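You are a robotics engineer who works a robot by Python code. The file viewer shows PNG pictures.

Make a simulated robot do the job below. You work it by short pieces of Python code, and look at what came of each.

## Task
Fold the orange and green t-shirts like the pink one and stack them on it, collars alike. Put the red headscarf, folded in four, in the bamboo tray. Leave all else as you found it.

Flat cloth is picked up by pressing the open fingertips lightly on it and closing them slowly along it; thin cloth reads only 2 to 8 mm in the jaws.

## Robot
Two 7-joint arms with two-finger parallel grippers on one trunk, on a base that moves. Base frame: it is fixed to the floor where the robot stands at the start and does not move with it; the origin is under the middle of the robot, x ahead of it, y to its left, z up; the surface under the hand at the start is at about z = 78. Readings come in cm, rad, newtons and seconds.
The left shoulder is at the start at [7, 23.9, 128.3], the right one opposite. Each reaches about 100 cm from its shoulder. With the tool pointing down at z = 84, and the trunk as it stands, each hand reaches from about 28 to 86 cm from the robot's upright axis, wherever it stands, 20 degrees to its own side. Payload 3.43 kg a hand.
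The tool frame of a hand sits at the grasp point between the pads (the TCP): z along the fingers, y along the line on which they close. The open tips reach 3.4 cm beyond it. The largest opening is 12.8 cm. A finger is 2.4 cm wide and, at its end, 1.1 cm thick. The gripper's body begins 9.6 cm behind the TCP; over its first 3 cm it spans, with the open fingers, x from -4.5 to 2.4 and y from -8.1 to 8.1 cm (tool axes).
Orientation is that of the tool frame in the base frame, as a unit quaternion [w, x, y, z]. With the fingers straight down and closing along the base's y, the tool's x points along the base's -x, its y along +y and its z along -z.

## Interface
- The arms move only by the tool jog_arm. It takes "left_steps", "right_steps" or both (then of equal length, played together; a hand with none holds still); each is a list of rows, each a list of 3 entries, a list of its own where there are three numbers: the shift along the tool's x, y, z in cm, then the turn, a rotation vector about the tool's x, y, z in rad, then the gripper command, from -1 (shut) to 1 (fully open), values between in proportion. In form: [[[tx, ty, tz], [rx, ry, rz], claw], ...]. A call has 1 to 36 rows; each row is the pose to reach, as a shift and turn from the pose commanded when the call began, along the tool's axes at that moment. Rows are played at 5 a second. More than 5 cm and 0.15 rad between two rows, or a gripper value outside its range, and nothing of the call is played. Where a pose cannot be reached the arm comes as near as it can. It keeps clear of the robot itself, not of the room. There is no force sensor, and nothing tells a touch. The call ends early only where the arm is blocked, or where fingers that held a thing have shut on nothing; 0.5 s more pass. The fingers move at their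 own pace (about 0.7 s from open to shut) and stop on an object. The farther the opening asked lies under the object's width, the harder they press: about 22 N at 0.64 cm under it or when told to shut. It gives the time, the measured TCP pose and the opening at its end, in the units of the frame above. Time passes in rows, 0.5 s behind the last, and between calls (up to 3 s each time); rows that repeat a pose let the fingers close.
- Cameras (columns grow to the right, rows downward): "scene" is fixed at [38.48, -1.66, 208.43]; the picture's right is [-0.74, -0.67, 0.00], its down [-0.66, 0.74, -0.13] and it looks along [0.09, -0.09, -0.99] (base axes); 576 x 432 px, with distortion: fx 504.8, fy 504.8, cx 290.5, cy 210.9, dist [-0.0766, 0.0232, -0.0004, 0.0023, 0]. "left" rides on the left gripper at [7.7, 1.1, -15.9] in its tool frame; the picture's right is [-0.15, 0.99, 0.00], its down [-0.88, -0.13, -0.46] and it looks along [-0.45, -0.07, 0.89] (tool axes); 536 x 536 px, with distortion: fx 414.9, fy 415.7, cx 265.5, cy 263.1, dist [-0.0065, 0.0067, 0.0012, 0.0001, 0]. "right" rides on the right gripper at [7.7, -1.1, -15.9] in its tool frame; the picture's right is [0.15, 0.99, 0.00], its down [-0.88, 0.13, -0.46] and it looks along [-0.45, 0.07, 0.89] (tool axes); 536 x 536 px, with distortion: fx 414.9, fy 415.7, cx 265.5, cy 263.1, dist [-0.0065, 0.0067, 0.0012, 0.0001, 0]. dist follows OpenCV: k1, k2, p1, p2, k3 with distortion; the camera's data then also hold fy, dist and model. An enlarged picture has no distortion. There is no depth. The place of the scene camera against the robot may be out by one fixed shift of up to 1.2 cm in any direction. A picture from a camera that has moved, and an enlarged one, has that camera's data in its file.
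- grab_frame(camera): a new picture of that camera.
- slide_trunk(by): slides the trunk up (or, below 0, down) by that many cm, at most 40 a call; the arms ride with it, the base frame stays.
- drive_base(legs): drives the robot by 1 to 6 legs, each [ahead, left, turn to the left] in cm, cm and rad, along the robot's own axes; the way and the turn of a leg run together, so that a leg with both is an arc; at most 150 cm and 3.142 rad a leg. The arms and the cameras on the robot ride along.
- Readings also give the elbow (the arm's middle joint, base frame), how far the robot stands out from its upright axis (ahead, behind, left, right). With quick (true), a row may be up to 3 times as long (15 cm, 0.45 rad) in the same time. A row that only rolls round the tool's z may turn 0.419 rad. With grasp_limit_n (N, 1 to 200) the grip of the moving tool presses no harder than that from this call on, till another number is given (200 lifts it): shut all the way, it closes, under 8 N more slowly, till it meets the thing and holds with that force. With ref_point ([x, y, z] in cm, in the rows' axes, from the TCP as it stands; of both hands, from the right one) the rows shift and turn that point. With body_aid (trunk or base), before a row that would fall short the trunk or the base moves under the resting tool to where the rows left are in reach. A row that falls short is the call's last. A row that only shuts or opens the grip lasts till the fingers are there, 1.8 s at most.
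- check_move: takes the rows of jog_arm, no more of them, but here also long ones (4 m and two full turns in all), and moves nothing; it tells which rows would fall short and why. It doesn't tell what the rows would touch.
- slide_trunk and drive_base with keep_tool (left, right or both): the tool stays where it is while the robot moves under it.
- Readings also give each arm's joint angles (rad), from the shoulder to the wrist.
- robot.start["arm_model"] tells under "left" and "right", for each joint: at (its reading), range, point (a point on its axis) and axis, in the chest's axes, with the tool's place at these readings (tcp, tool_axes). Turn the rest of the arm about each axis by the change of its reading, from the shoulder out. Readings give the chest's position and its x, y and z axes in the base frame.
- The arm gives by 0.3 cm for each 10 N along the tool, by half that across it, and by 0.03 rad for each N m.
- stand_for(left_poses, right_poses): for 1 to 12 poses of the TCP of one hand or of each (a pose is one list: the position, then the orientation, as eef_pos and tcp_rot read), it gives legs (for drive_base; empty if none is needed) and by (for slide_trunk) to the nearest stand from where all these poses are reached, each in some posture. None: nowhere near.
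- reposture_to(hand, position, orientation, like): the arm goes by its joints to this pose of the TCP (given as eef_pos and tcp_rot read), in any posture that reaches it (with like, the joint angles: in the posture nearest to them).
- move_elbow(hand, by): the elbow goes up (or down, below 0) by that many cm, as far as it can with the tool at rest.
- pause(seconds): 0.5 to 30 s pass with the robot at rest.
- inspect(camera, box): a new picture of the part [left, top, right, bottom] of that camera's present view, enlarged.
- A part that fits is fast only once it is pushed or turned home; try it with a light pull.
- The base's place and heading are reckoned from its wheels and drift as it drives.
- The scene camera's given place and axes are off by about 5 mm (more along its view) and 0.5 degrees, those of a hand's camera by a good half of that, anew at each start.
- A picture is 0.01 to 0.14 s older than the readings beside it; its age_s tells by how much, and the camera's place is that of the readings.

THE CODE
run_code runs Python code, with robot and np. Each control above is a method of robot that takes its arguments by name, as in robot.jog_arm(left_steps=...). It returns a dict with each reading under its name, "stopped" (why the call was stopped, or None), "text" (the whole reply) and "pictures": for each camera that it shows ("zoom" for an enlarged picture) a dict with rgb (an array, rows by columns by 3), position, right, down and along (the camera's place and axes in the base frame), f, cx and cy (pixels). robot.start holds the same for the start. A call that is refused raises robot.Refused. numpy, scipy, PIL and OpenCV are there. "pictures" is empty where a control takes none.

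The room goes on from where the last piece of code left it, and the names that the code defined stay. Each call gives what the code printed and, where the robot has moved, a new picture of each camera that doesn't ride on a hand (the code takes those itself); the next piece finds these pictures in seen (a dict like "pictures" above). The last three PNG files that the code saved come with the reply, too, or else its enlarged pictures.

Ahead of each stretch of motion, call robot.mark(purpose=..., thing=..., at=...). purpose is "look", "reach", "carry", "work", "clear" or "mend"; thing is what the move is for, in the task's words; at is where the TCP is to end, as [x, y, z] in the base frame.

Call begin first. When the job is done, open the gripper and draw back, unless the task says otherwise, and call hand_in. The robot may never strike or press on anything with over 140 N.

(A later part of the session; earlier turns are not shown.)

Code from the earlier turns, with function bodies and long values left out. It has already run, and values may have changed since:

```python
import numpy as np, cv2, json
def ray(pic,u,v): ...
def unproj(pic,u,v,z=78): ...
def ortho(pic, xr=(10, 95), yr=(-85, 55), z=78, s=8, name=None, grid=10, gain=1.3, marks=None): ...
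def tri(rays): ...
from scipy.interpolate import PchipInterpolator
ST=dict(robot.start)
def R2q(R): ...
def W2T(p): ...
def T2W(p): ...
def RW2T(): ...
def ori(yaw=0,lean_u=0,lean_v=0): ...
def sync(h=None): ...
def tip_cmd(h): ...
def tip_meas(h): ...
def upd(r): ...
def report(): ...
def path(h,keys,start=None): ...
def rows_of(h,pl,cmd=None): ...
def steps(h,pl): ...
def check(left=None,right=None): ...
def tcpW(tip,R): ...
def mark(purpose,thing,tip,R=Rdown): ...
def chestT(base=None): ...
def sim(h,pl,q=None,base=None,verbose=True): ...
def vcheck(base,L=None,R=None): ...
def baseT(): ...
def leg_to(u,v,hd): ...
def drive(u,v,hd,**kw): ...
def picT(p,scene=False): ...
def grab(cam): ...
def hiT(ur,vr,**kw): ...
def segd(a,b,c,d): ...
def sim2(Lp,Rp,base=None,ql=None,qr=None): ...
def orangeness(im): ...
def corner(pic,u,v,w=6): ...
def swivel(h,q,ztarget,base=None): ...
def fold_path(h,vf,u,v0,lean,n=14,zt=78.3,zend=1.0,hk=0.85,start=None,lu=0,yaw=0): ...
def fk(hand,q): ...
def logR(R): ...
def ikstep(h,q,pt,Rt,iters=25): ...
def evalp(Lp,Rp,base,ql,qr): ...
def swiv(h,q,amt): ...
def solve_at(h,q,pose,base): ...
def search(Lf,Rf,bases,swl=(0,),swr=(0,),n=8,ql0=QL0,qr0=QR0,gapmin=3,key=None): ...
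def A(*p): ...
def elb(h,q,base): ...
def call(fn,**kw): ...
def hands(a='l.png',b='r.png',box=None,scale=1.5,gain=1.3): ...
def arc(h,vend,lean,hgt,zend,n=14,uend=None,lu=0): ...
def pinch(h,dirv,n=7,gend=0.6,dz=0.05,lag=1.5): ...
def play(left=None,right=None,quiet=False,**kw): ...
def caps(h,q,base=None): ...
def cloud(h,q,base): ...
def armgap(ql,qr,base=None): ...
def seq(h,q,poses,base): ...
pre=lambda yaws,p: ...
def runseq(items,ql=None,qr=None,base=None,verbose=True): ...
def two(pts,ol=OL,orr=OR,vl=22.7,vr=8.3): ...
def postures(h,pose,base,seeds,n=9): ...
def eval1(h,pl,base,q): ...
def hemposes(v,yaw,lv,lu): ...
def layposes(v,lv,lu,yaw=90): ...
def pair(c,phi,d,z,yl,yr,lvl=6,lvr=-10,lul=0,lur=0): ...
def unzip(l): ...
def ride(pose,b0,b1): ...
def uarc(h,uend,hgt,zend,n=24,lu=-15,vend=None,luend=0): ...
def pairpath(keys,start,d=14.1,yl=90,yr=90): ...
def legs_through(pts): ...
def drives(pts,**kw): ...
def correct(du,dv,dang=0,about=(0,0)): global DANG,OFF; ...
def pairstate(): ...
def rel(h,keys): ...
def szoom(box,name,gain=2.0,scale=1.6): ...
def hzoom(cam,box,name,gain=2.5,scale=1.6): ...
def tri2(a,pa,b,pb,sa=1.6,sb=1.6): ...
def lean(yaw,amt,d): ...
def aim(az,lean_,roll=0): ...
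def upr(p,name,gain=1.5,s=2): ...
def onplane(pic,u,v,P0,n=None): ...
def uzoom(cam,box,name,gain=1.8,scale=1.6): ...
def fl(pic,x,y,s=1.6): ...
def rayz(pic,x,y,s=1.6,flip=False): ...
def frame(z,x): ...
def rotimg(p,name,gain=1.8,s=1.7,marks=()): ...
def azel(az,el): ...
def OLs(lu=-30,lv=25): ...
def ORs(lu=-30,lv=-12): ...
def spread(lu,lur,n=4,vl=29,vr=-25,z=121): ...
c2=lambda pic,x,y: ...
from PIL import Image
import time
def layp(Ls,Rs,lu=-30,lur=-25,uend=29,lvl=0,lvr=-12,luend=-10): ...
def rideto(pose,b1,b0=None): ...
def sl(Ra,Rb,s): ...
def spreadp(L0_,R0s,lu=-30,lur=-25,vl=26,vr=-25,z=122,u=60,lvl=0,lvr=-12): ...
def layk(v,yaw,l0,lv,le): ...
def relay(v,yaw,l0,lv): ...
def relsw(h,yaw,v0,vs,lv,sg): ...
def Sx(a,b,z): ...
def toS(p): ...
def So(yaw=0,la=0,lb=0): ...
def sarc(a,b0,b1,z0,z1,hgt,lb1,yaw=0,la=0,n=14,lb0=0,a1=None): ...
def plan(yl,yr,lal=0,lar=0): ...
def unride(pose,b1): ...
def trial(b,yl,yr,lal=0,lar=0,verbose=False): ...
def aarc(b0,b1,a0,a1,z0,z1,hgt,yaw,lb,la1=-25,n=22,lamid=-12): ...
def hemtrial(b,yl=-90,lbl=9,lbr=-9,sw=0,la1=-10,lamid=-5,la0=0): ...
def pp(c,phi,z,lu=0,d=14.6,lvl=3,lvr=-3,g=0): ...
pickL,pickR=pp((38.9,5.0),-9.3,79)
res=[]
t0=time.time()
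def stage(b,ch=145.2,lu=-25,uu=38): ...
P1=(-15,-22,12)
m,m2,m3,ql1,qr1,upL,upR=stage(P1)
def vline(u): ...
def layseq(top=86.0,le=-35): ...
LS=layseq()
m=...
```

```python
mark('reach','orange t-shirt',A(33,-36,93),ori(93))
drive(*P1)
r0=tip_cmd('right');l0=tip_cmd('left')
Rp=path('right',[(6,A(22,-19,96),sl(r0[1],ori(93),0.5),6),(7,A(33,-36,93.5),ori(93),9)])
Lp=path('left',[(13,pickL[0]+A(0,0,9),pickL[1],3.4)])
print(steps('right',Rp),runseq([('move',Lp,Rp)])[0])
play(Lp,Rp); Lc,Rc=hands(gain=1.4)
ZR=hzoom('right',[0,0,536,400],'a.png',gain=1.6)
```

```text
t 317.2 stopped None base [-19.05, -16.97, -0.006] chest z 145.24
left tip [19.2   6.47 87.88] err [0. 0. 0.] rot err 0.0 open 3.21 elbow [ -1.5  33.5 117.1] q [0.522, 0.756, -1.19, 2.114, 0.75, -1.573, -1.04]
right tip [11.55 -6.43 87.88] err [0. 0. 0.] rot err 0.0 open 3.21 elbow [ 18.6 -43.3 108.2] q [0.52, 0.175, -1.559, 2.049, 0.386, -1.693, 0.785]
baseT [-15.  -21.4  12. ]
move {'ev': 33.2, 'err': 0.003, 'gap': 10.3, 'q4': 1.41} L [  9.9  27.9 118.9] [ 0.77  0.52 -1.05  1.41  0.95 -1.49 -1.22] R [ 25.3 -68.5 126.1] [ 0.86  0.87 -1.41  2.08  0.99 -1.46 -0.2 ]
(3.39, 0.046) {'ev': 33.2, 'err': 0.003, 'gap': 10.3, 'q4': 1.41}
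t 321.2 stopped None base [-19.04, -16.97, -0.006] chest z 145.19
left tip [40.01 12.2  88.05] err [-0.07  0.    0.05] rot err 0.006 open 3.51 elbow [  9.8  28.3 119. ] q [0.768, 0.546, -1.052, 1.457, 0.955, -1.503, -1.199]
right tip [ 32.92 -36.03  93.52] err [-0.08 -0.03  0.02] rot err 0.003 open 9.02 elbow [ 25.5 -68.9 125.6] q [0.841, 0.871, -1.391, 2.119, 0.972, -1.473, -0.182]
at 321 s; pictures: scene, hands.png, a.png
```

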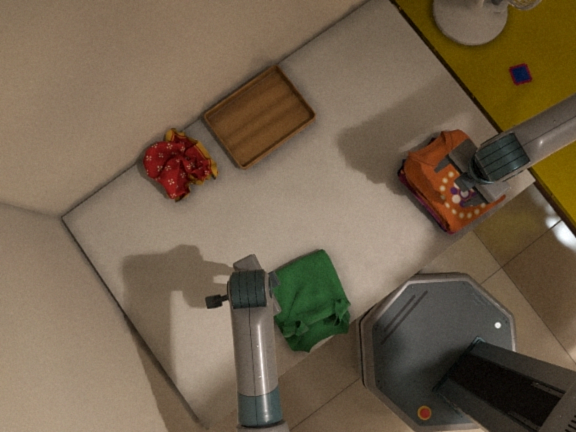

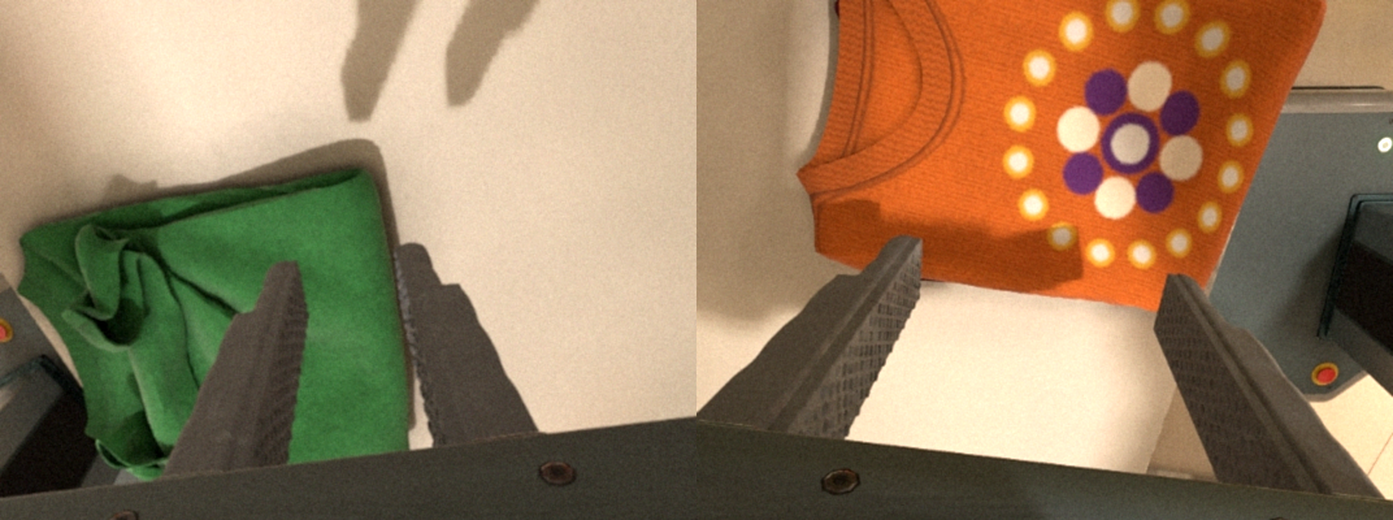

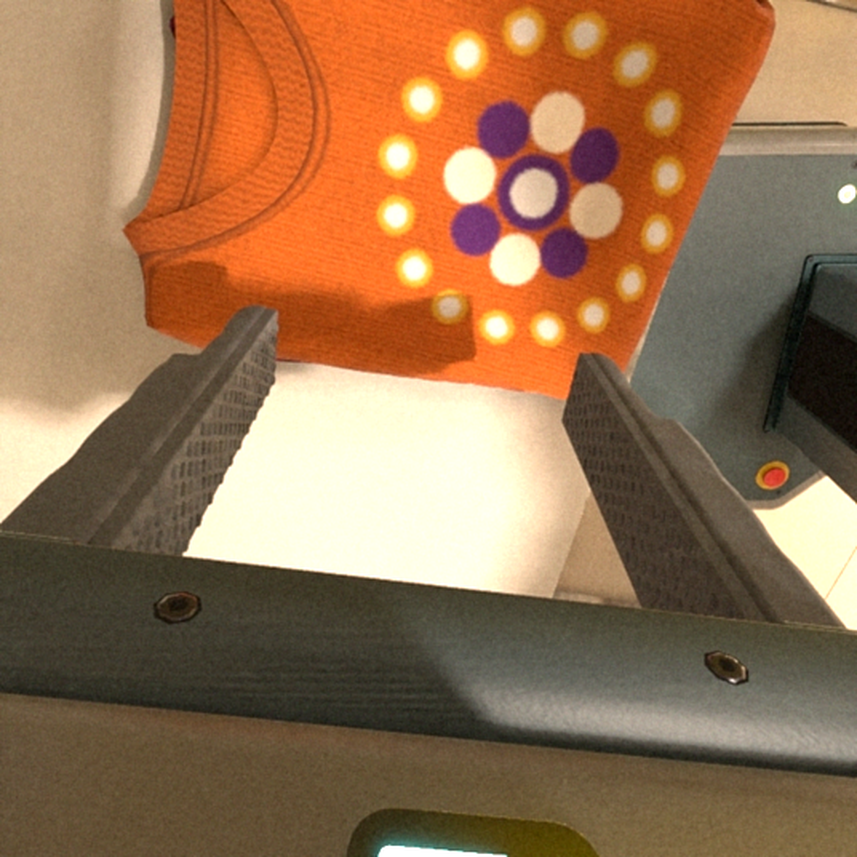

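```python
def dots(pic):
    im=pic['rgb'].astype(np.float32); m=((im[...,1]>0.72*im[...,0])&(im[...,0]>120)&(im[...,2]>0.45*im[...,0])).astype(np.uint8)
    n,lab,st,ce=cv2.connectedComponentsWithStats(m)
    return [(ce[i].round(1),st[i,4]) for i in range(1,n) if 60<st[i,4]<1500 and 0.6<st[i,2]/st[i,3]<1.6]
Rc0=Rc; print(dots(Rc0))
Rp=path('right',[(3,A(33,-36.3,88),None,9),(3,A(33,-36.3,83.5),None,9),(3,A(33,-37.5,89.5),None,9),(2,A(32.7,-42.3,89.5),None,9),(3,A(32.7,-42.5,83.5),None,9),(3,A(32.5,-43.5,89.5),None,9),(2,A(32.3,-48,89.5),None,9),(3,A(32.3,-48.2,83.5),None,9),(4,A(32.5,-46,93.5),None,9)])
print(steps('right',Rp),runseq([('move',[tip_cmd('left')+(3.4,)],Rp)])[0]); check(right=Rp)
mark('work','orange t-shirt',A(32.5,-46,93.5),ori(93))
play(None,Rp); Rc1=grab('right'); ZR=hzoom('right',[0,0,536,400],'a.png',gain=1.6); print(dots(Rc1))
```

```text
[(array([327.2,   8.9]), np.int32(226)), (array([365.4,  11.5]), np.int32(210)), (array([291.5,  23.6]), np.int32(246)), (array([396.9,  27.3]), np.int32(86)), (array([263.4,  51.7]), np.int32(218)), (array([348.2,  66. ]), np.int32(909)), (array([416.4,  61.6]), np.int32(70)), (array([248.5,  87. ]), np.int32(206)), (array([293.5,  99.2]), np.int32(855)), (array([417.2,  99.7]), np.int32(147)), (array([333.1, 110.4]), np.int32(658)), (array([372.3, 121.1]), np.int32(784)), (array([529.5, 111. ]), np.int32(102)), (array([247.1, 124. ]), np.int32(181)), (array([410.3, 135.6]), np.int32(136)), (array([321.8, 151.7]), np.int32(752)), (array([258.8, 157.2]), np.int32(176)), (array([394.3, 166.3]), np.int32(119)), (array([280.8, 181.4]), np.int32(127)), (array([371. , 186.6]), np.int32(124)), (array([310.3, 194. ]), np.int32(146)), (array([342.4, 195.1]), np.int32(148))]
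move {'ev': 28.0, 'err': 0.002, 'gap': 34.9, 'q4': 1.41} L [  9.9  28.  119. ] [ 0.78  0.52 -1.05  1.41  0.96 -1.49 -1.22] R [ 20.  -75.8 130.4] [ 0.8   1.1  -1.39  2.11  1.02 -1.32 -0.36]
(4.5, 0.0) {'ev': 28.0, 'err': 0.002, 'gap': 34.9, 'q4': 1.41}
every row is in reach {'right': (4.5, 0.0)}
t 327.0 stopped None base [-19.04, -16.97, -0.006] chest z 145.31
left tip [40.   12.21 88.05] err [-0.08  0.01  0.05] rot err 0.006 open 3.51 elbow [  9.8  28.3 119. ] q [0.768, 0.546, -1.052, 1.454, 0.955, -1.499, -1.201]
right tip [ 32.38 -46.09  93.46] err [-0.12 -0.09 -0.04] rot err 0.004 open 9.02 elbow [ 20.2 -76.4 130.3] q [0.785, 1.11, -1.375, 2.149, 0.993, -1.328, -0.34]
[(array([438.1,   4.1]), np.int32(73)), (array([504.5, 160.5]), np.int32(82)), (array([281.8, 172.5]), np.int32(124)), (array([313.9, 175. ]), np.int32(118)), (array([251.9, 183.8]), np.int32(135)), (array([341.4, 187.7]), np.int32(101)), (array([229.1, 202.3]), np.int32(115)), (array([301.7, 214. ]), np.int32(582)), (array([217.3, 227.5]), np.int32(126)), (array([256.5, 236.7]), np.int32(550)), (array([290.8, 245.6]), np.int32(464)), (array([324.8, 254. ]), np.int32(536)), (array([217.1, 255.4]), np.int32(124)), (array([282. , 277.4]), np.int32(482)), (array([227.4, 281.8]), np.int32(117)), (array([345.7, 289.2]), np.int32(80)), (array([247.1, 299.1]), np.int32(104)), (array([325.6, 304.3]), np.int32(93)), (array([272.7, 308.3]), np.int32(112)), (array([300.5, 309.4]), np.int32(111)), (array([510.3, 354.2]), np.int32(514))]
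at 327 s; pictures: scene, a.png
```

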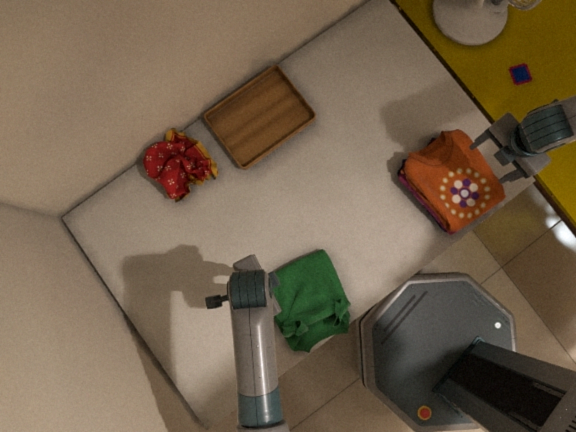

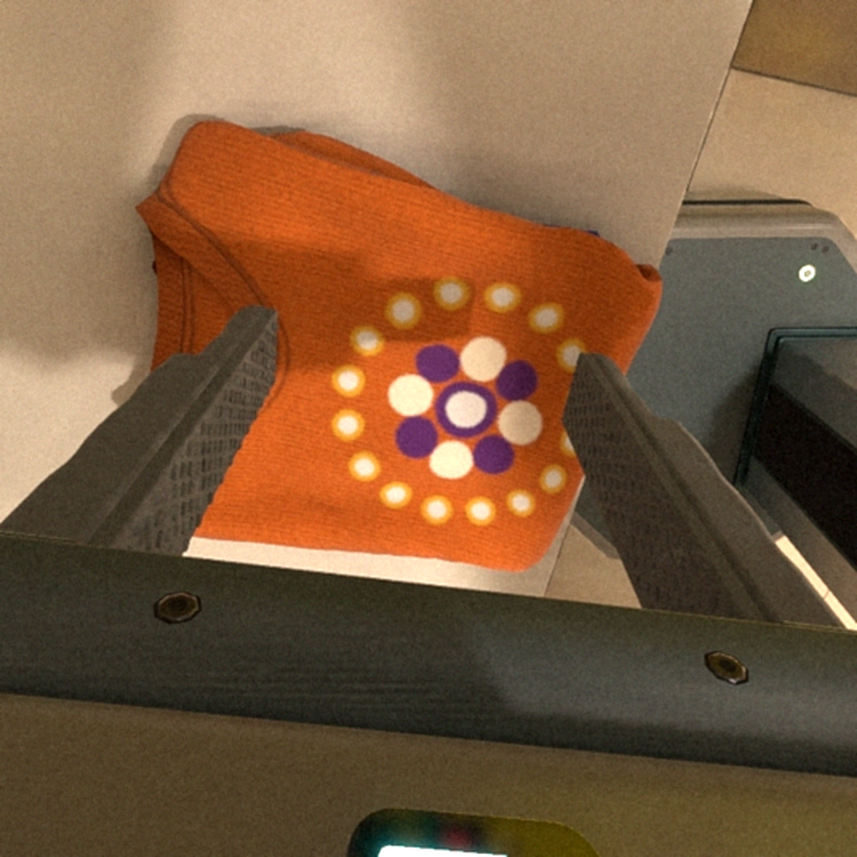

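```python
mark('reach','green t-shirt',pickR[0]+A(0,0,9),pickR[1])
play(None,path('right',[(4,A(33,-36,93.5),None,9)])); Rc2=grab('right')
d2=dots(Rc2); d1=dots(Rc1); d0=dots(Rc0)
def match(pa,da,pb,db,z0=86.5):
    out=[]
    for p,_ in da:
        P=unproj(pa,p[0],p[1],z0); 
        if not(22<P[0]<40 and -52<P[1]<-33): continue
        ds=[np.linalg.norm(unproj(pb,q[0],q[1],z0)-P) for q,_ in db]; j=int(np.argmin(ds))
        if ds[j]<0.9: out.append(tri([(pa['position'],ray(pa,*p)),(pb['position'],ray(pb,*db[j][0]))])[0])
    return np.array(out)
M=match(Rc2,d2,Rc1,d1); print(M)
a0=np.array([unproj(Rc0,p[0],p[1],86.5) for p,_ in d0]);a2=np.array([unproj(Rc2,p[0],p[1],86.5) for p,_ in d2])
pr=[(p,a2[np.argmin(np.linalg.norm(a2-p,axis=1))]) for p in a0]; pr=np.array([x for x in pr if np.linalg.norm(x[0]-x[1])<1 and x[0][0]>22])
print('scale after/before',np.std(pr[:,1,:2],0)/np.std(pr[:,0,:2],0),'cam z',Rc2['position'])
Image.fromarray(np.hstack([Rc0['rgb'][:300],Rc2['rgb'][:300]])).save('a.png')
hiT((15,50),(-58,-25),s=24,gain=1.6,z=85,name='b.png')
```

```text
t 328.4 stopped None base [-19.04, -16.97, -0.006] chest z 145.28
left tip [39.99 12.21 88.07] err [-0.09  0.    0.07] rot err 0.004 open 3.51 elbow [  9.8  28.3 119. ] q [0.766, 0.546, -1.052, 1.457, 0.955, -1.501, -1.199]
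right tip [ 32.85 -36.06  93.45] err [-0.15 -0.06 -0.05] rot err 0.003 open 9.02 elbow [ 25.5 -68.9 125.7] q [0.843, 0.871, -1.4, 2.117, 0.969, -1.47, -0.18]
[[ 31.29 -46.61  84.18]
 [ 29.07 -46.92  84.36]
 [ 33.19 -45.47  84.43]
 [ 34.54 -43.71  84.14]
 [ 29.21 -43.93  84.29]
 [ 35.09 -41.52  83.96]
 [ 32.08 -41.37  83.96]
 [ 29.39 -41.21  84.08]
 [ 26.67 -41.07  84.14]
 [ 34.77 -39.29  84.1 ]
 [ 29.5  -38.56  84.43]
 [ 33.62 -37.39  84.55]
 [ 24.35 -38.59  84.56]
 [ 31.82 -36.05  84.43]
 [ 25.57 -36.99  84.7 ]
 [ 29.63 -35.67  84.55]
 [ 27.38 -35.94  84.42]]
scale after/before [1.   0.99] cam z [ 34.4  -43.87 112.77]
at 328 s; pictures: scene, a.png, b.png
```

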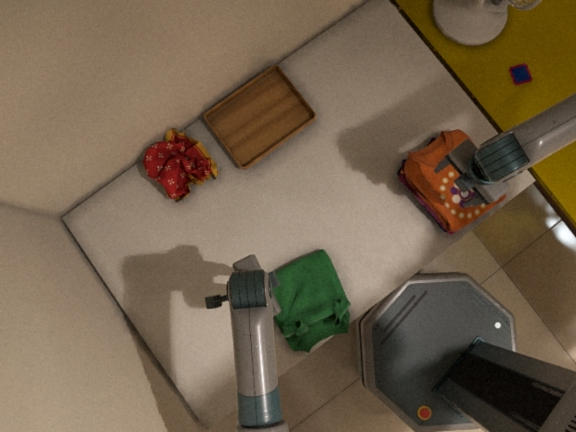

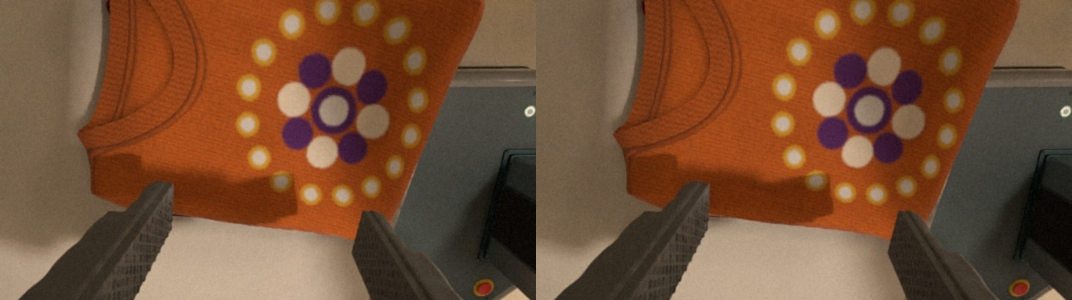

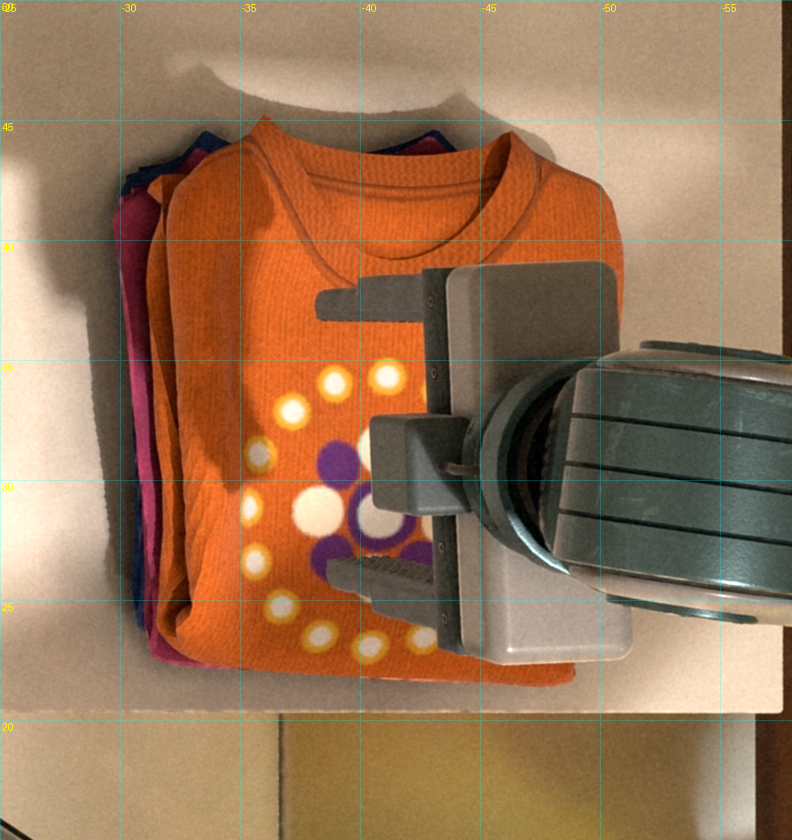

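```python
pickL,pickR=pp((38.95,5.0),-8.8,88,g=3.3)
Rp=path('right',[(7,A(36,-17,93),sl(tip_cmd('right')[1],pickR[1],0.55),6),(6,pickR[0]-A(0,0,3),pickR[1],3.3)])
Lp=path('left',[(13,pickL[0]-A(0,0,3),pickL[1],3.3)])
print(steps('right',Rp),runseq([('move',Lp,Rp)])[0])
play(Lp,Rp); Lc,Rc=hands(gain=1.5)
ortho(Lc,(28,46),(-8,18),z=79.6,s=30,name='a.png',grid=2,gain=2.0)
ortho(Rc,(28,46),(-8,18),z=79.6,s=30,name='b.png',grid=2,gain=2.0)
```

```text
move {'ev': 27.9, 'err': 0.003, 'gap': 6.3, 'q4': 1.24} L [  9.8  26.9 118. ] [ 0.75  0.5  -1.06  1.34  0.94 -1.43 -1.24] R [ 28.7 -35.6 118.3] [ 0.87  0.06 -1.41  1.24  0.88 -1.39 -0.04]
(3.04, 0.017) {'ev': 27.9, 'err': 0.003, 'gap': 6.3, 'q4': 1.24}
t 332.0 stopped None base [-19.04, -16.97, -0.006] chest z 145.2
left tip [39.95 12.41 84.99] err [-0.12  0.19 -0.01] rot err 0.003 open 3.21 elbow [  9.4  27.6 117.9] q [0.74, 0.529, -1.061, 1.395, 0.934, -1.442, -1.225]
right tip [37.7  -2.15 84.97] err [-0.13  0.07 -0.03] rot err 0.005 open 3.32 elbow [ 29.1 -36.2 117.9] q [0.867, 0.063, -1.407, 1.278, 0.869, -1.408, -0.01]
at 332 s; pictures: scene, hands.png, a.png, b.png
```

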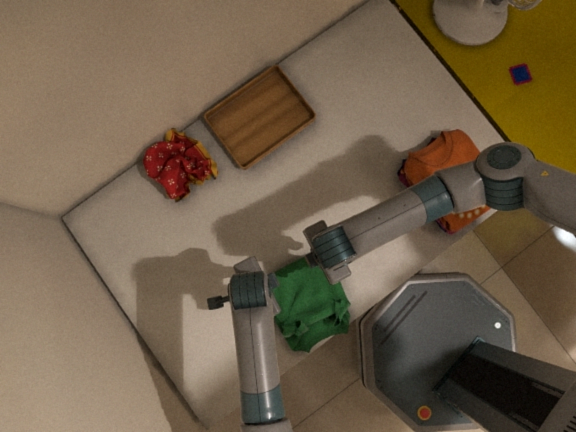

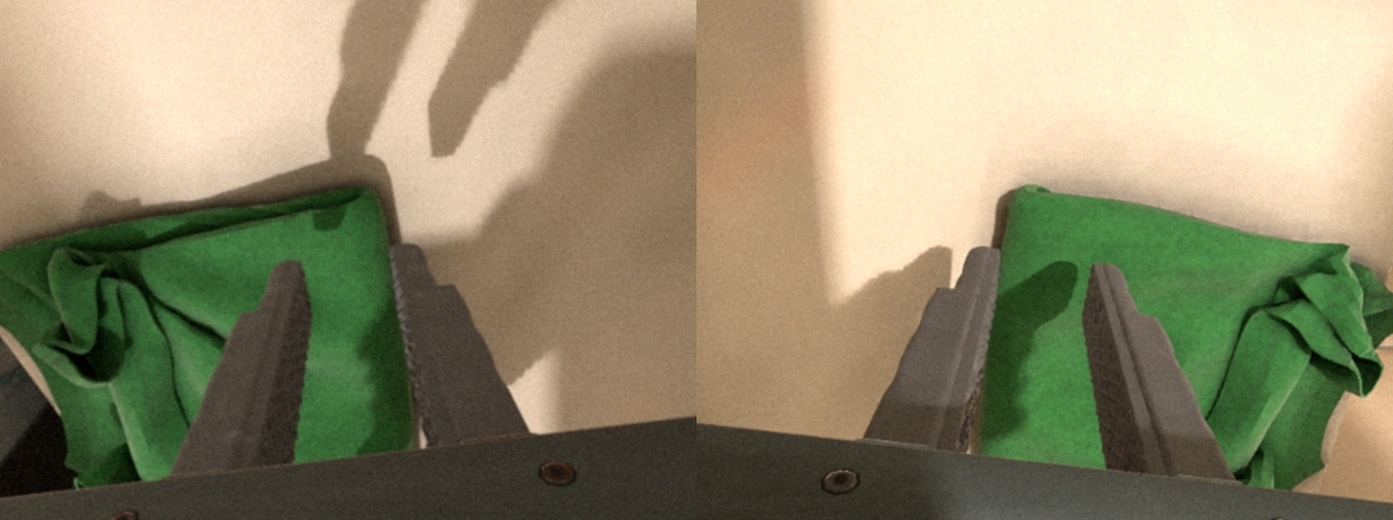

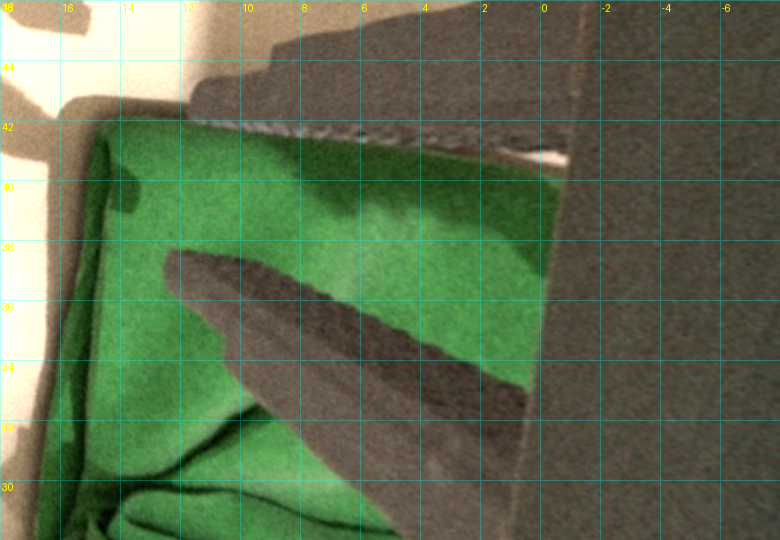

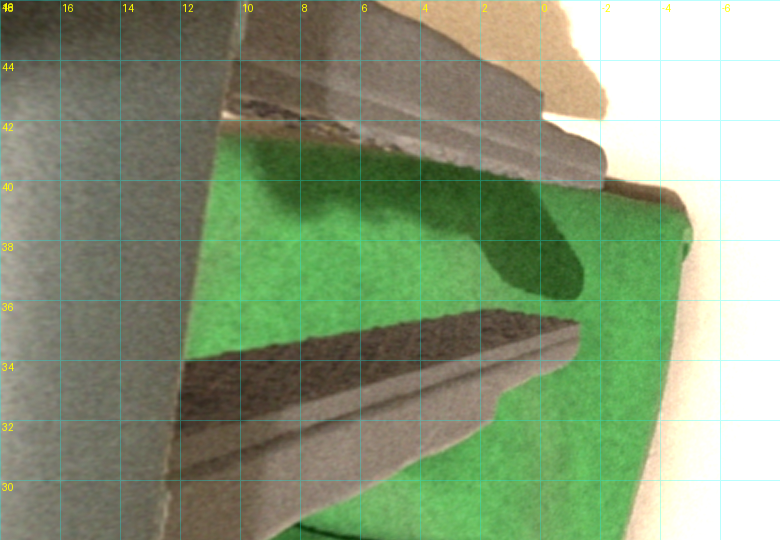

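```python
correct(-0.5,0)
pickL,pickR=pp((39.05,4.95),-8.9,78.6,d=14.7,g=3.3); print(pickL[0],pickR[0])
Lp=path('left',[(3,pickL[0]+A(0,0,2.5),pickL[1],3.3),(3,)+pickL,(1,None,None,3.3)])
Rp=path('right',[(3,pickR[0]+A(0,0,2.5),pickR[1],3.3),(3,)+pickR,(1,None,None,3.3)])
mark('reach','green t-shirt',pickL[0],pickL[1])
play(Lp,Rp); adir=A(np.cos(np.radians(-8.9)),np.sin(np.radians(-8.9)))
if tip_meas('left')[0][2]<79.15 and tip_meas('right')[0][2]<79.15:
    play(pinch('left',-adir,n=6,gend=0.9),pinch('right',-adir,n=6,gend=0.9))
Lc,Rc=hands(gain=1.6)
```

```text
[40.19 12.21 78.6 ] [37.91 -2.31 78.6 ]
t 333.4 stopped None base [-19.04, -16.97, -0.006] chest z 145.22
left tip [40.08 12.3  78.85] err [-0.11  0.09  0.25] rot err 0.004 open 3.21 elbow [  9.6  24.6 116.1] q [0.71, 0.452, -1.079, 1.192, 0.904, -1.316, -1.316]
right tip [37.85 -2.32 78.86] err [-0.06 -0.01  0.26] rot err 0.005 open 3.29 elbow [ 26.6 -34.4 116.2] q [0.813, 0.01, -1.417, 1.075, 0.841, -1.276, -0.112]
t 340.9 stopped None base [-19.04, -16.97, -0.006] chest z 145.22
left tip [38.97 12.49 78.82] err [-0.04  0.09  0.17] rot err 0.007 open 0.62 elbow [  8.6  25.4 115.9] q [0.691, 0.478, -1.077, 1.241, 0.899, -1.314, -1.299]
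right tip [36.74 -2.05 78.92] err [0.01 0.08 0.27] rot err 0.005 open 0.62 elbow [ 26.6 -34.6 116.1] q [0.813, 0.016, -1.447, 1.112, 0.838, -1.276, -0.07]
at 341 s; pictures: scene, hands.png
```

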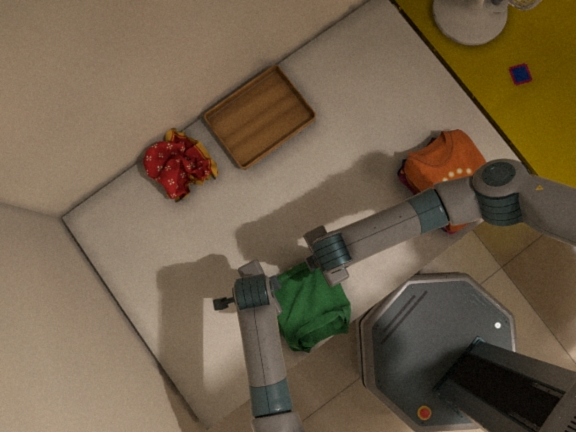

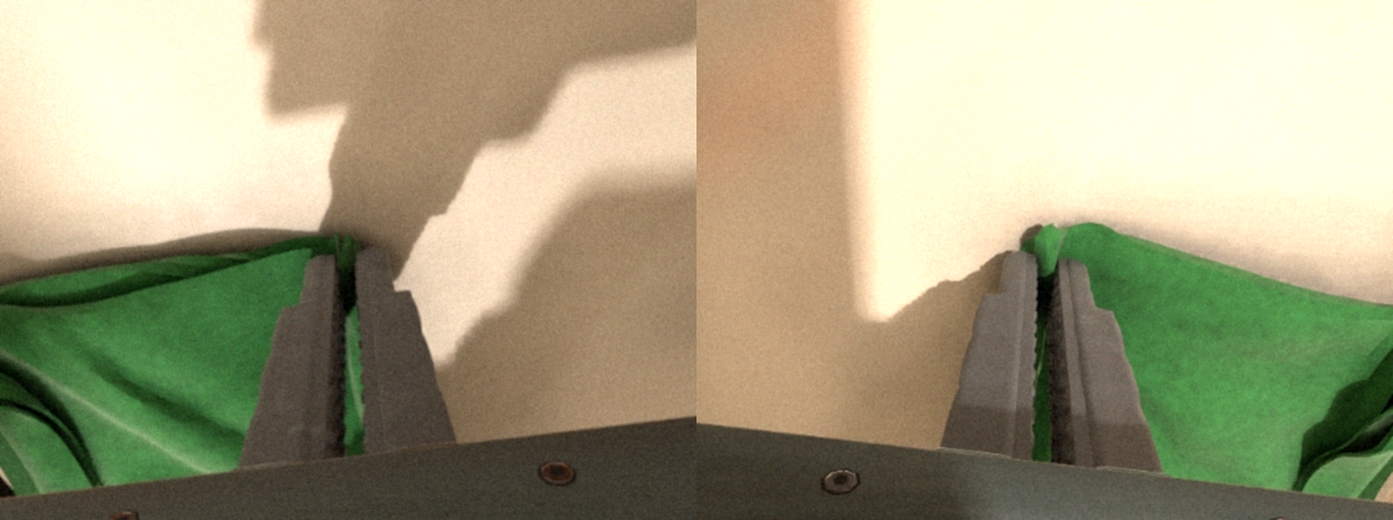

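```python
D=14.7
def ppath(keys,start):
    ts=np.cumsum([0]+[k[0] for k in keys]); X=np.array([start]+[k[1:] for k in keys],float)
    Y=PchipInterpolator(ts,X)(np.arange(1,ts[-1]+1))
    Z=[pp(y[:2],y[3],y[2],y[4],d=D) for y in Y]; return [z[0] for z in Z],[z[1] for z in Z]
c=(tip_cmd('left')[0]+tip_cmd('right')[0])/2; st0=(c[0],c[1],c[2],-8.9,0); print(st0)
Lp,Rp=ppath([(4,37.5,5,86,-8.9,-3),(5,37,4,99,-8.9,-14),(5,38,2,110,-8.9,-25)],st0)
print(steps('left',Lp),runseq([('move',Lp,Rp)])[0])
mark('carry','green t-shirt',Lp[-1][0],Lp[-1][1])
play(Lp,Rp); Lc,Rc=hands(gain=1.6)
Z=szoom([230,200,390,350],'a.png',gain=2.2)
```

```text
(np.float64(37.86444816107672), np.float64(5.13565246355936), np.float64(78.64999999999993), -8.9, 0)
move {'ev': 35.2, 'err': 0.003, 'gap': 6.4, 'q4': 1.12} L [  5.4  35.2 123.9] [ 0.81  0.74 -0.88  2.1   0.9  -1.56 -0.89] R [ 37.  -36.6 135.5] [ 1.34  0.12 -1.63  1.92  0.94 -1.76  0.56]
(2.76, 0.045) {'ev': 35.2, 'err': 0.003, 'gap': 6.4, 'q4': 1.12}
t 344.9 stopped None base [-19.04, -16.97, -0.006] chest z 145.25
left tip [ 39.04   9.25 109.99] err [-0.1  -0.01 -0.01] rot err 0.003 open 0.57 elbow [  5.4  35.4 124. ] q [0.806, 0.754, -0.874, 2.135, 0.906, -1.567, -0.873]
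right tip [ 36.77  -5.38 110.02] err [-0.09 -0.12  0.02] rot err 0.003 open 0.46 elbow [ 37.2 -36.8 133.8] q [1.302, 0.117, -1.592, 1.953, 0.902, -1.824, 0.562]
at 345 s; pictures: scene, hands.png, a.png
```

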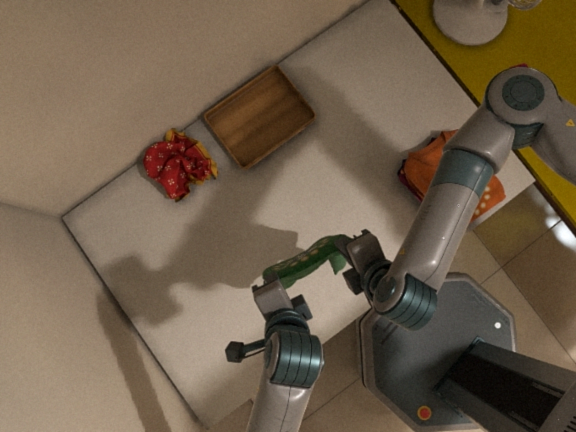

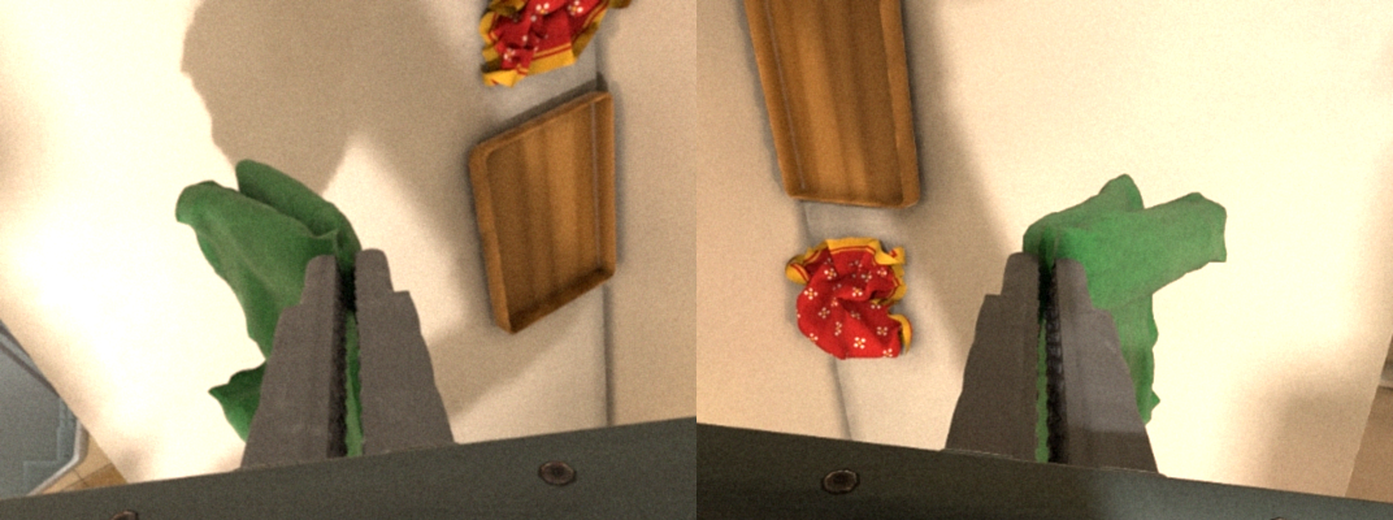

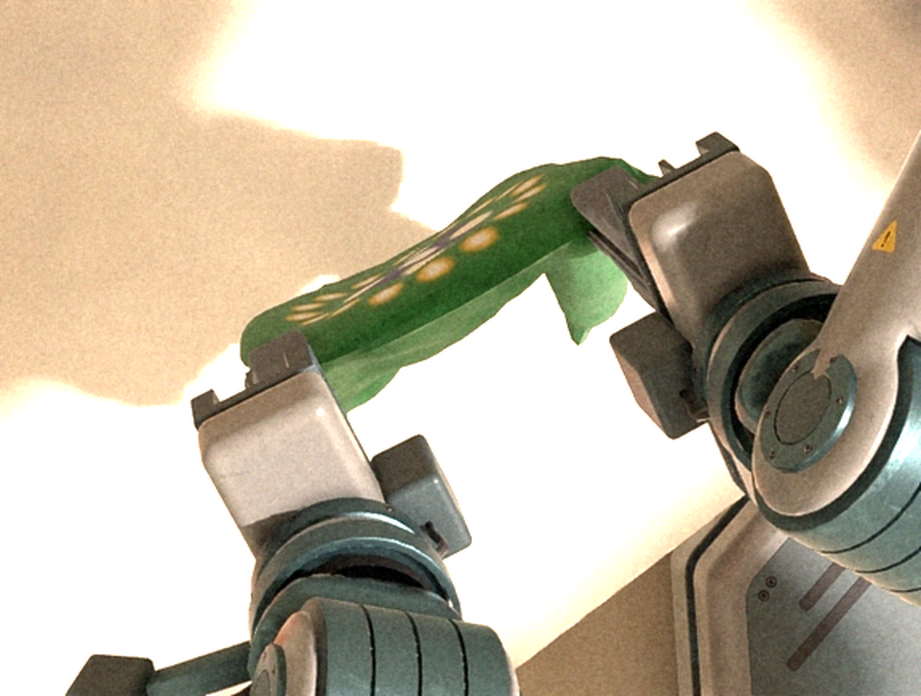

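```python
ZL=hzoom('left',[110,100,330,360],'a.png',gain=2.2)
ZR=hzoom('right',[230,110,450,350],'b.png',gain=2.2)
ZS=szoom([315,225,365,285],'c.png',gain=2.6)
print(tri([(Lc['position'],ray(Lc,209/1.3,390/1.3)),(Rc['position'],ray(Rc,(1224-696.8)/1.3,261/1.3))]))
```

```text
(array([32.19, -2.37, 92.7 ]), [0.12, 0.12])
at 345 s; pictures: a.png, b.png, c.png
```

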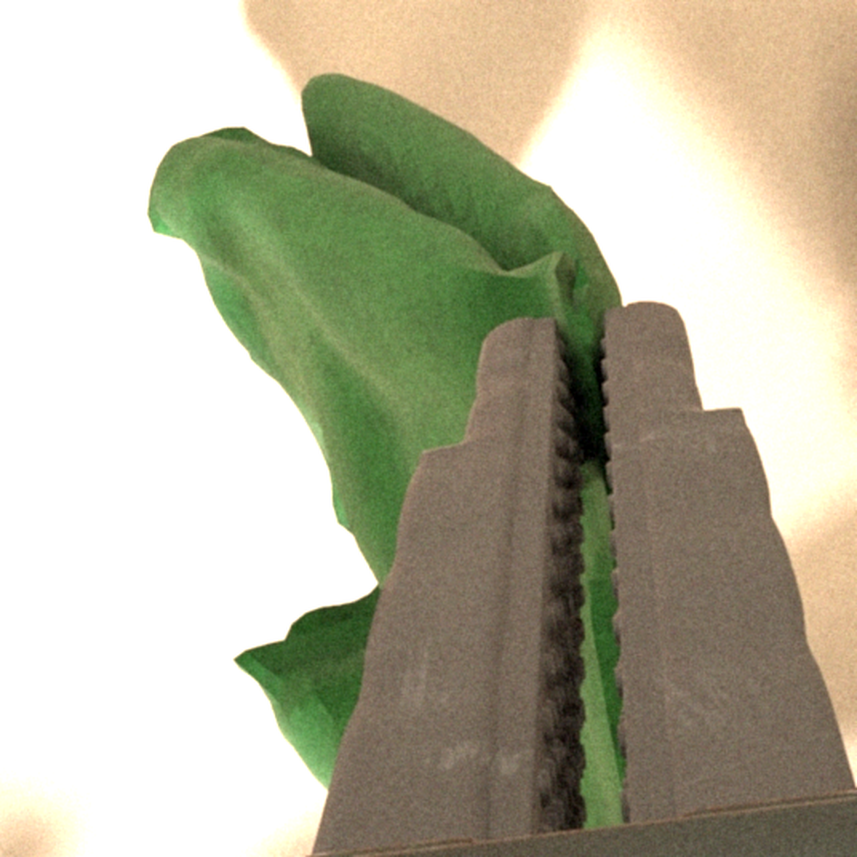

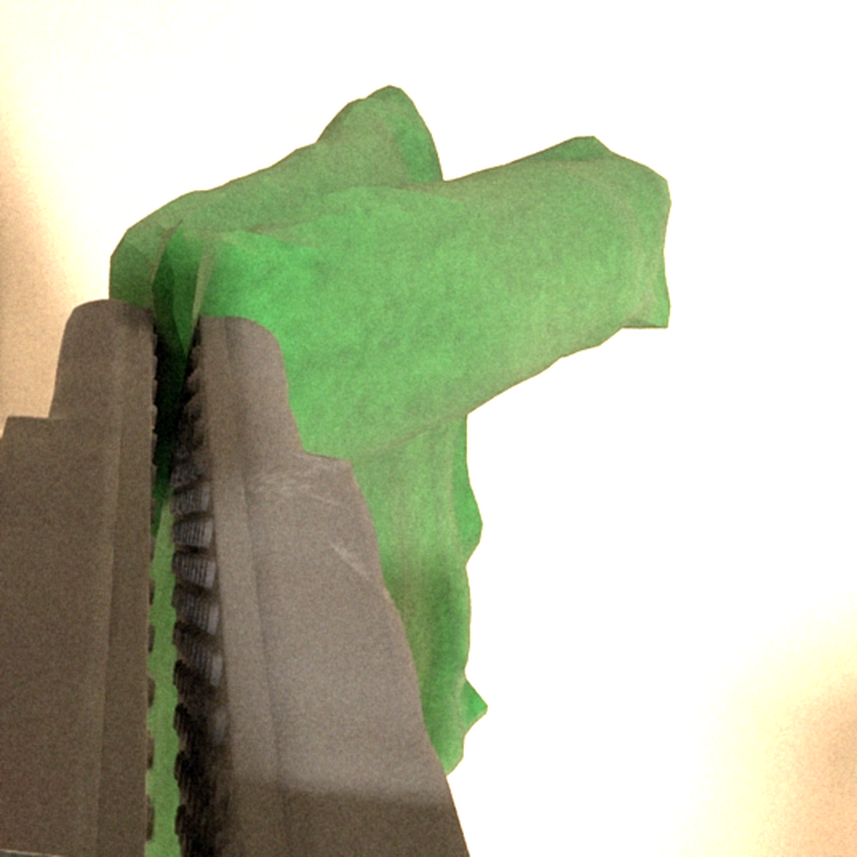

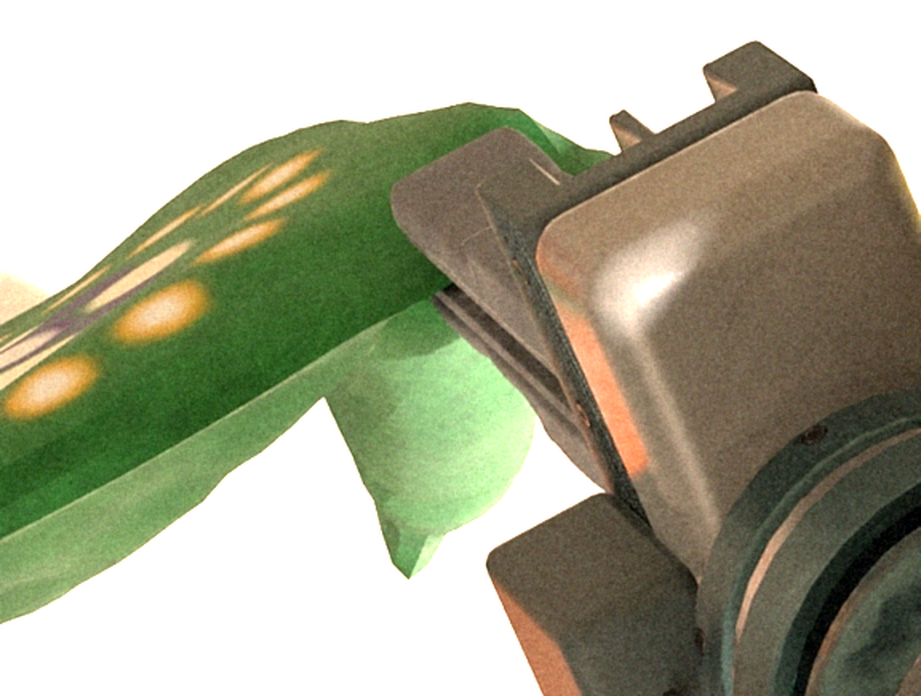

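```python
def gl(u): return -41.2+(u-33)*0.017
def laykeys(): return [(4,41,gl(41),105.5,1,-25),(4,38,gl(38),101,1,-27),(4,33,gl(33),95.5,1,-30),(4,27.5,gl(27.5),90,1,-33),(4,24,gl(24),86.6,1,-35)]
for b in [(-15,-14,-35),(-15,-16,-28),(-15,-18,-24),(-14,-12,-35)]:
    l0=rideto(tip_cmd('left'),b);r0=rideto(tip_cmd('right'),b); c=(l0[0]+r0[0])/2; s0=(c[0],c[1],110,-8.9+b[2]-baseT()[2],-25)
    La,Ra=ppath([(10,42,gl(42),110,1,-25)],s0); Lb,Rb=ppath(laykeys(),(42,gl(42),110,1,-25))
    m,ql,qr=evalp(La+Lb,Ra+Rb,b+(145.2,),ST['left_joint angles'],ST['right_joint angles']); print(b,c,m,ql,qr,elb('right',qr,b+(145.2,)))
```

```text
(-15, -14, -35) [ 38.6  -37.21 110.  ] {'ev': 8.7, 'err': 0.003, 'gap': 6.3, 'q4': 1.66} [ 1.03  0.12 -2.14  1.89  0.52 -1.77  1.14] [ 0.87  0.64 -1.75  1.9   0.27 -0.84 -0.47] [-14.  -71.8 121.6]
(-15, -16, -28) [ 41.03 -32.51 110.  ] {'ev': 12.7, 'err': 0.003, 'gap': 6.3, 'q4': 1.79} [ 1.    0.08 -2.13  1.87  0.46 -1.77  1.04] [ 0.83  0.72 -1.76  1.99  0.16 -0.91 -0.32] [-10.6 -74.7 122. ]
(-15, -18, -24) [ 42.04 -30.56 110.  ] {'ev': 14.1, 'err': 0.003, 'gap': 6.3, 'q4': 1.86} [ 0.99  0.07 -2.14  1.89  0.43 -1.76  0.99] [ 0.81  0.75 -1.78  2.03  0.09 -0.97 -0.22] [ -7.8 -76.7 121.9]
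(-14, -12, -35) [ 39.6  -35.21 110.  ] {'ev': 10.4, 'err': 0.003, 'gap': 6.3, 'q4': 1.68} [ 1.03  0.07 -2.12  1.84  0.54 -1.77  1.13] [ 0.87  0.69 -1.74  1.9   0.28 -0.8  -0.5 ] [-14.8 -70.6 122.2]
at 345 s; pictures: none, as the robot has not moved
```

```python
mark('carry','green t-shirt',A(24,-34,86.6),ori(-89,-35,3))
drive(-15,-15,-32)
l0,r0=tip_cmd('left'),tip_cmd('right'); c=(l0[0]+r0[0])/2; e=l0[0]-r0[0]; ph=np.degrees(np.arctan2(-e[0],e[1])); print(c,ph)
La,Ra=ppath([(5,(c[0]+42)/2+0.3,(c[1]+gl(42))/2,110,(ph+1)/2,-25),(5,42,gl(42),109,1,-25)],(c[0],c[1],c[2],ph,-25))
print(steps('left',La),runseq([('move',La,Ra)])[0])
play(La,Ra); Lc,Rc=hands(gain=1.4)
ortho(Lc,(15,55),(-62,-22),z=84.5,s=18,name='a.png',grid=5,gain=1.4)
ortho(Rc,(15,55),(-62,-22),z=84.5,s=18,name='b.png',grid=5,gain=1.4)
```

```text
t 348.1 stopped None base [-17.39, -11.2, -0.772] chest z 145.25
left tip [ 45.76 -30.75 110.  ] err [0. 0. 0.] rot err 0.0 open 0.51 elbow [ 39.6  11.4 124. ] q [0.806, 0.754, -0.874, 2.135, 0.906, -1.569, -0.871]
right tip [ 34.   -39.75 110.01] err [0. 0. 0.] rot err 0.0 open 0.43 elbow [ 12.6 -62.6 133.8] q [1.302, 0.115, -1.59, 1.95, 0.906, -1.827, 0.565]
baseT [-15.2 -15.4 -31.9]
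[ 39.88 -35.25 110.01] -52.57540753341854
move {'ev': 10.5, 'err': 0.002, 'gap': 6.4, 'q4': 1.72} L [ 44.8  -2.  135.7] [ 1.32  0.53 -1.61  2.07  0.9  -1.71  0.53] R [  5.  -71.4 138. ] [ 1.39  0.39 -1.65  1.72  1.1  -1.11 -0.71]
(0.96, 0.098) {'ev': 10.5, 'err': 0.002, 'gap': 6.4, 'q4': 1.72}
t 351.6 stopped None base [-17.39, -11.2, -0.772] chest z 145.25
left tip [ 41.91 -33.69 109.02] err [0.04 0.01 0.02] rot err 0.005 open 0.46 elbow [ 41.7  -1.6 125.6] q [1.018, 0.492, -1.236, 2.107, 0.714, -1.976, 0.321]
right tip [ 42.15 -48.34 109.02] err [0.02 0.06 0.02] rot err 0.005 open 0.41 elbow [  5.4 -72.  138.7] q [1.417, 0.396, -1.674, 1.761, 1.093, -1.112, -0.674]
at 352 s; pictures: scene, hands.png, a.png, b.png
```

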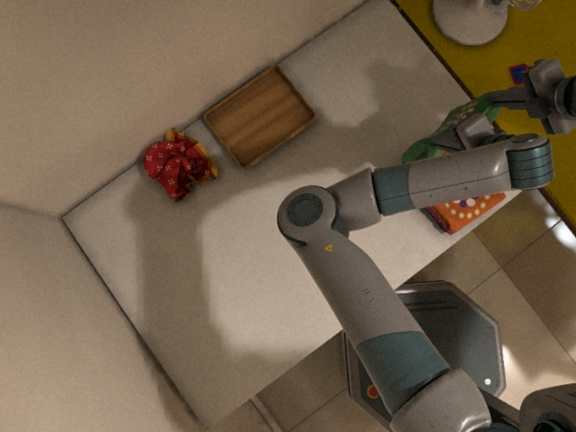

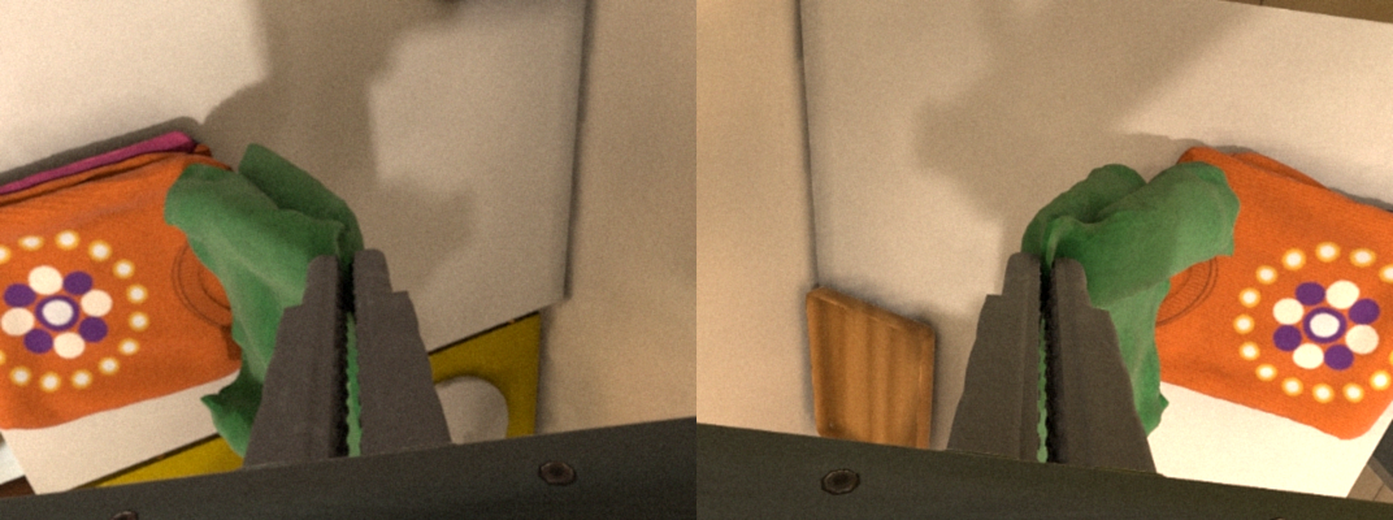

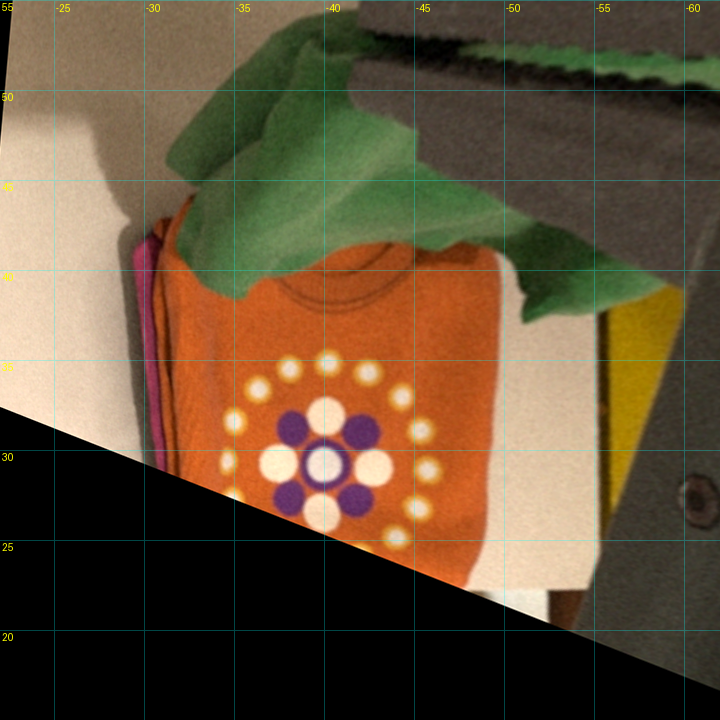

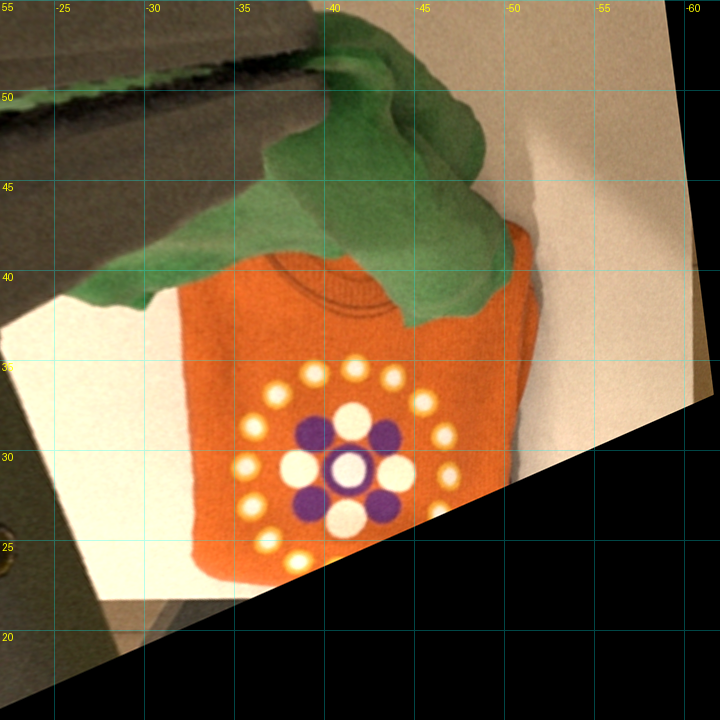

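```python
correct(-0.4,-0.5)
c=(tip_cmd('left')[0]+tip_cmd('right')[0])/2
Lb,Rb=ppath([(3,41.8,gl(42),105.5,1,-25),(4,38.5,gl(38),101,1,-27),(4,33.5,gl(33),95.5,1,-30),(4,28.5,gl(28),91,1,-33)],(c[0],c[1],c[2],1,-25))
play(Lb,Rb); Lc,Rc=hands(gain=1.5)
hiT((15,55),(-60,-22),s=22,gain=1.9,z=86)
```

```text
t 356.6 stopped None base [-17.39, -11.2, -0.772] chest z 145.26
left tip [ 28.47 -33.99  90.97] err [ 0.1  -0.05 -0.03] rot err 0.002 open 0.46 elbow [ 33.8  -5.8 115.9] q [0.798, 0.323, -1.688, 2.009, 0.272, -1.911, 0.646]
right tip [ 28.72 -48.64  90.96] err [ 0.09 -0.   -0.04] rot err 0.007 open 0.41 elbow [ -7.  -74.4 124.7] q [1.0, 0.599, -1.778, 1.957, 0.382, -0.951, -0.403]
at 357 s; pictures: scene, hands.png, hi.png
```

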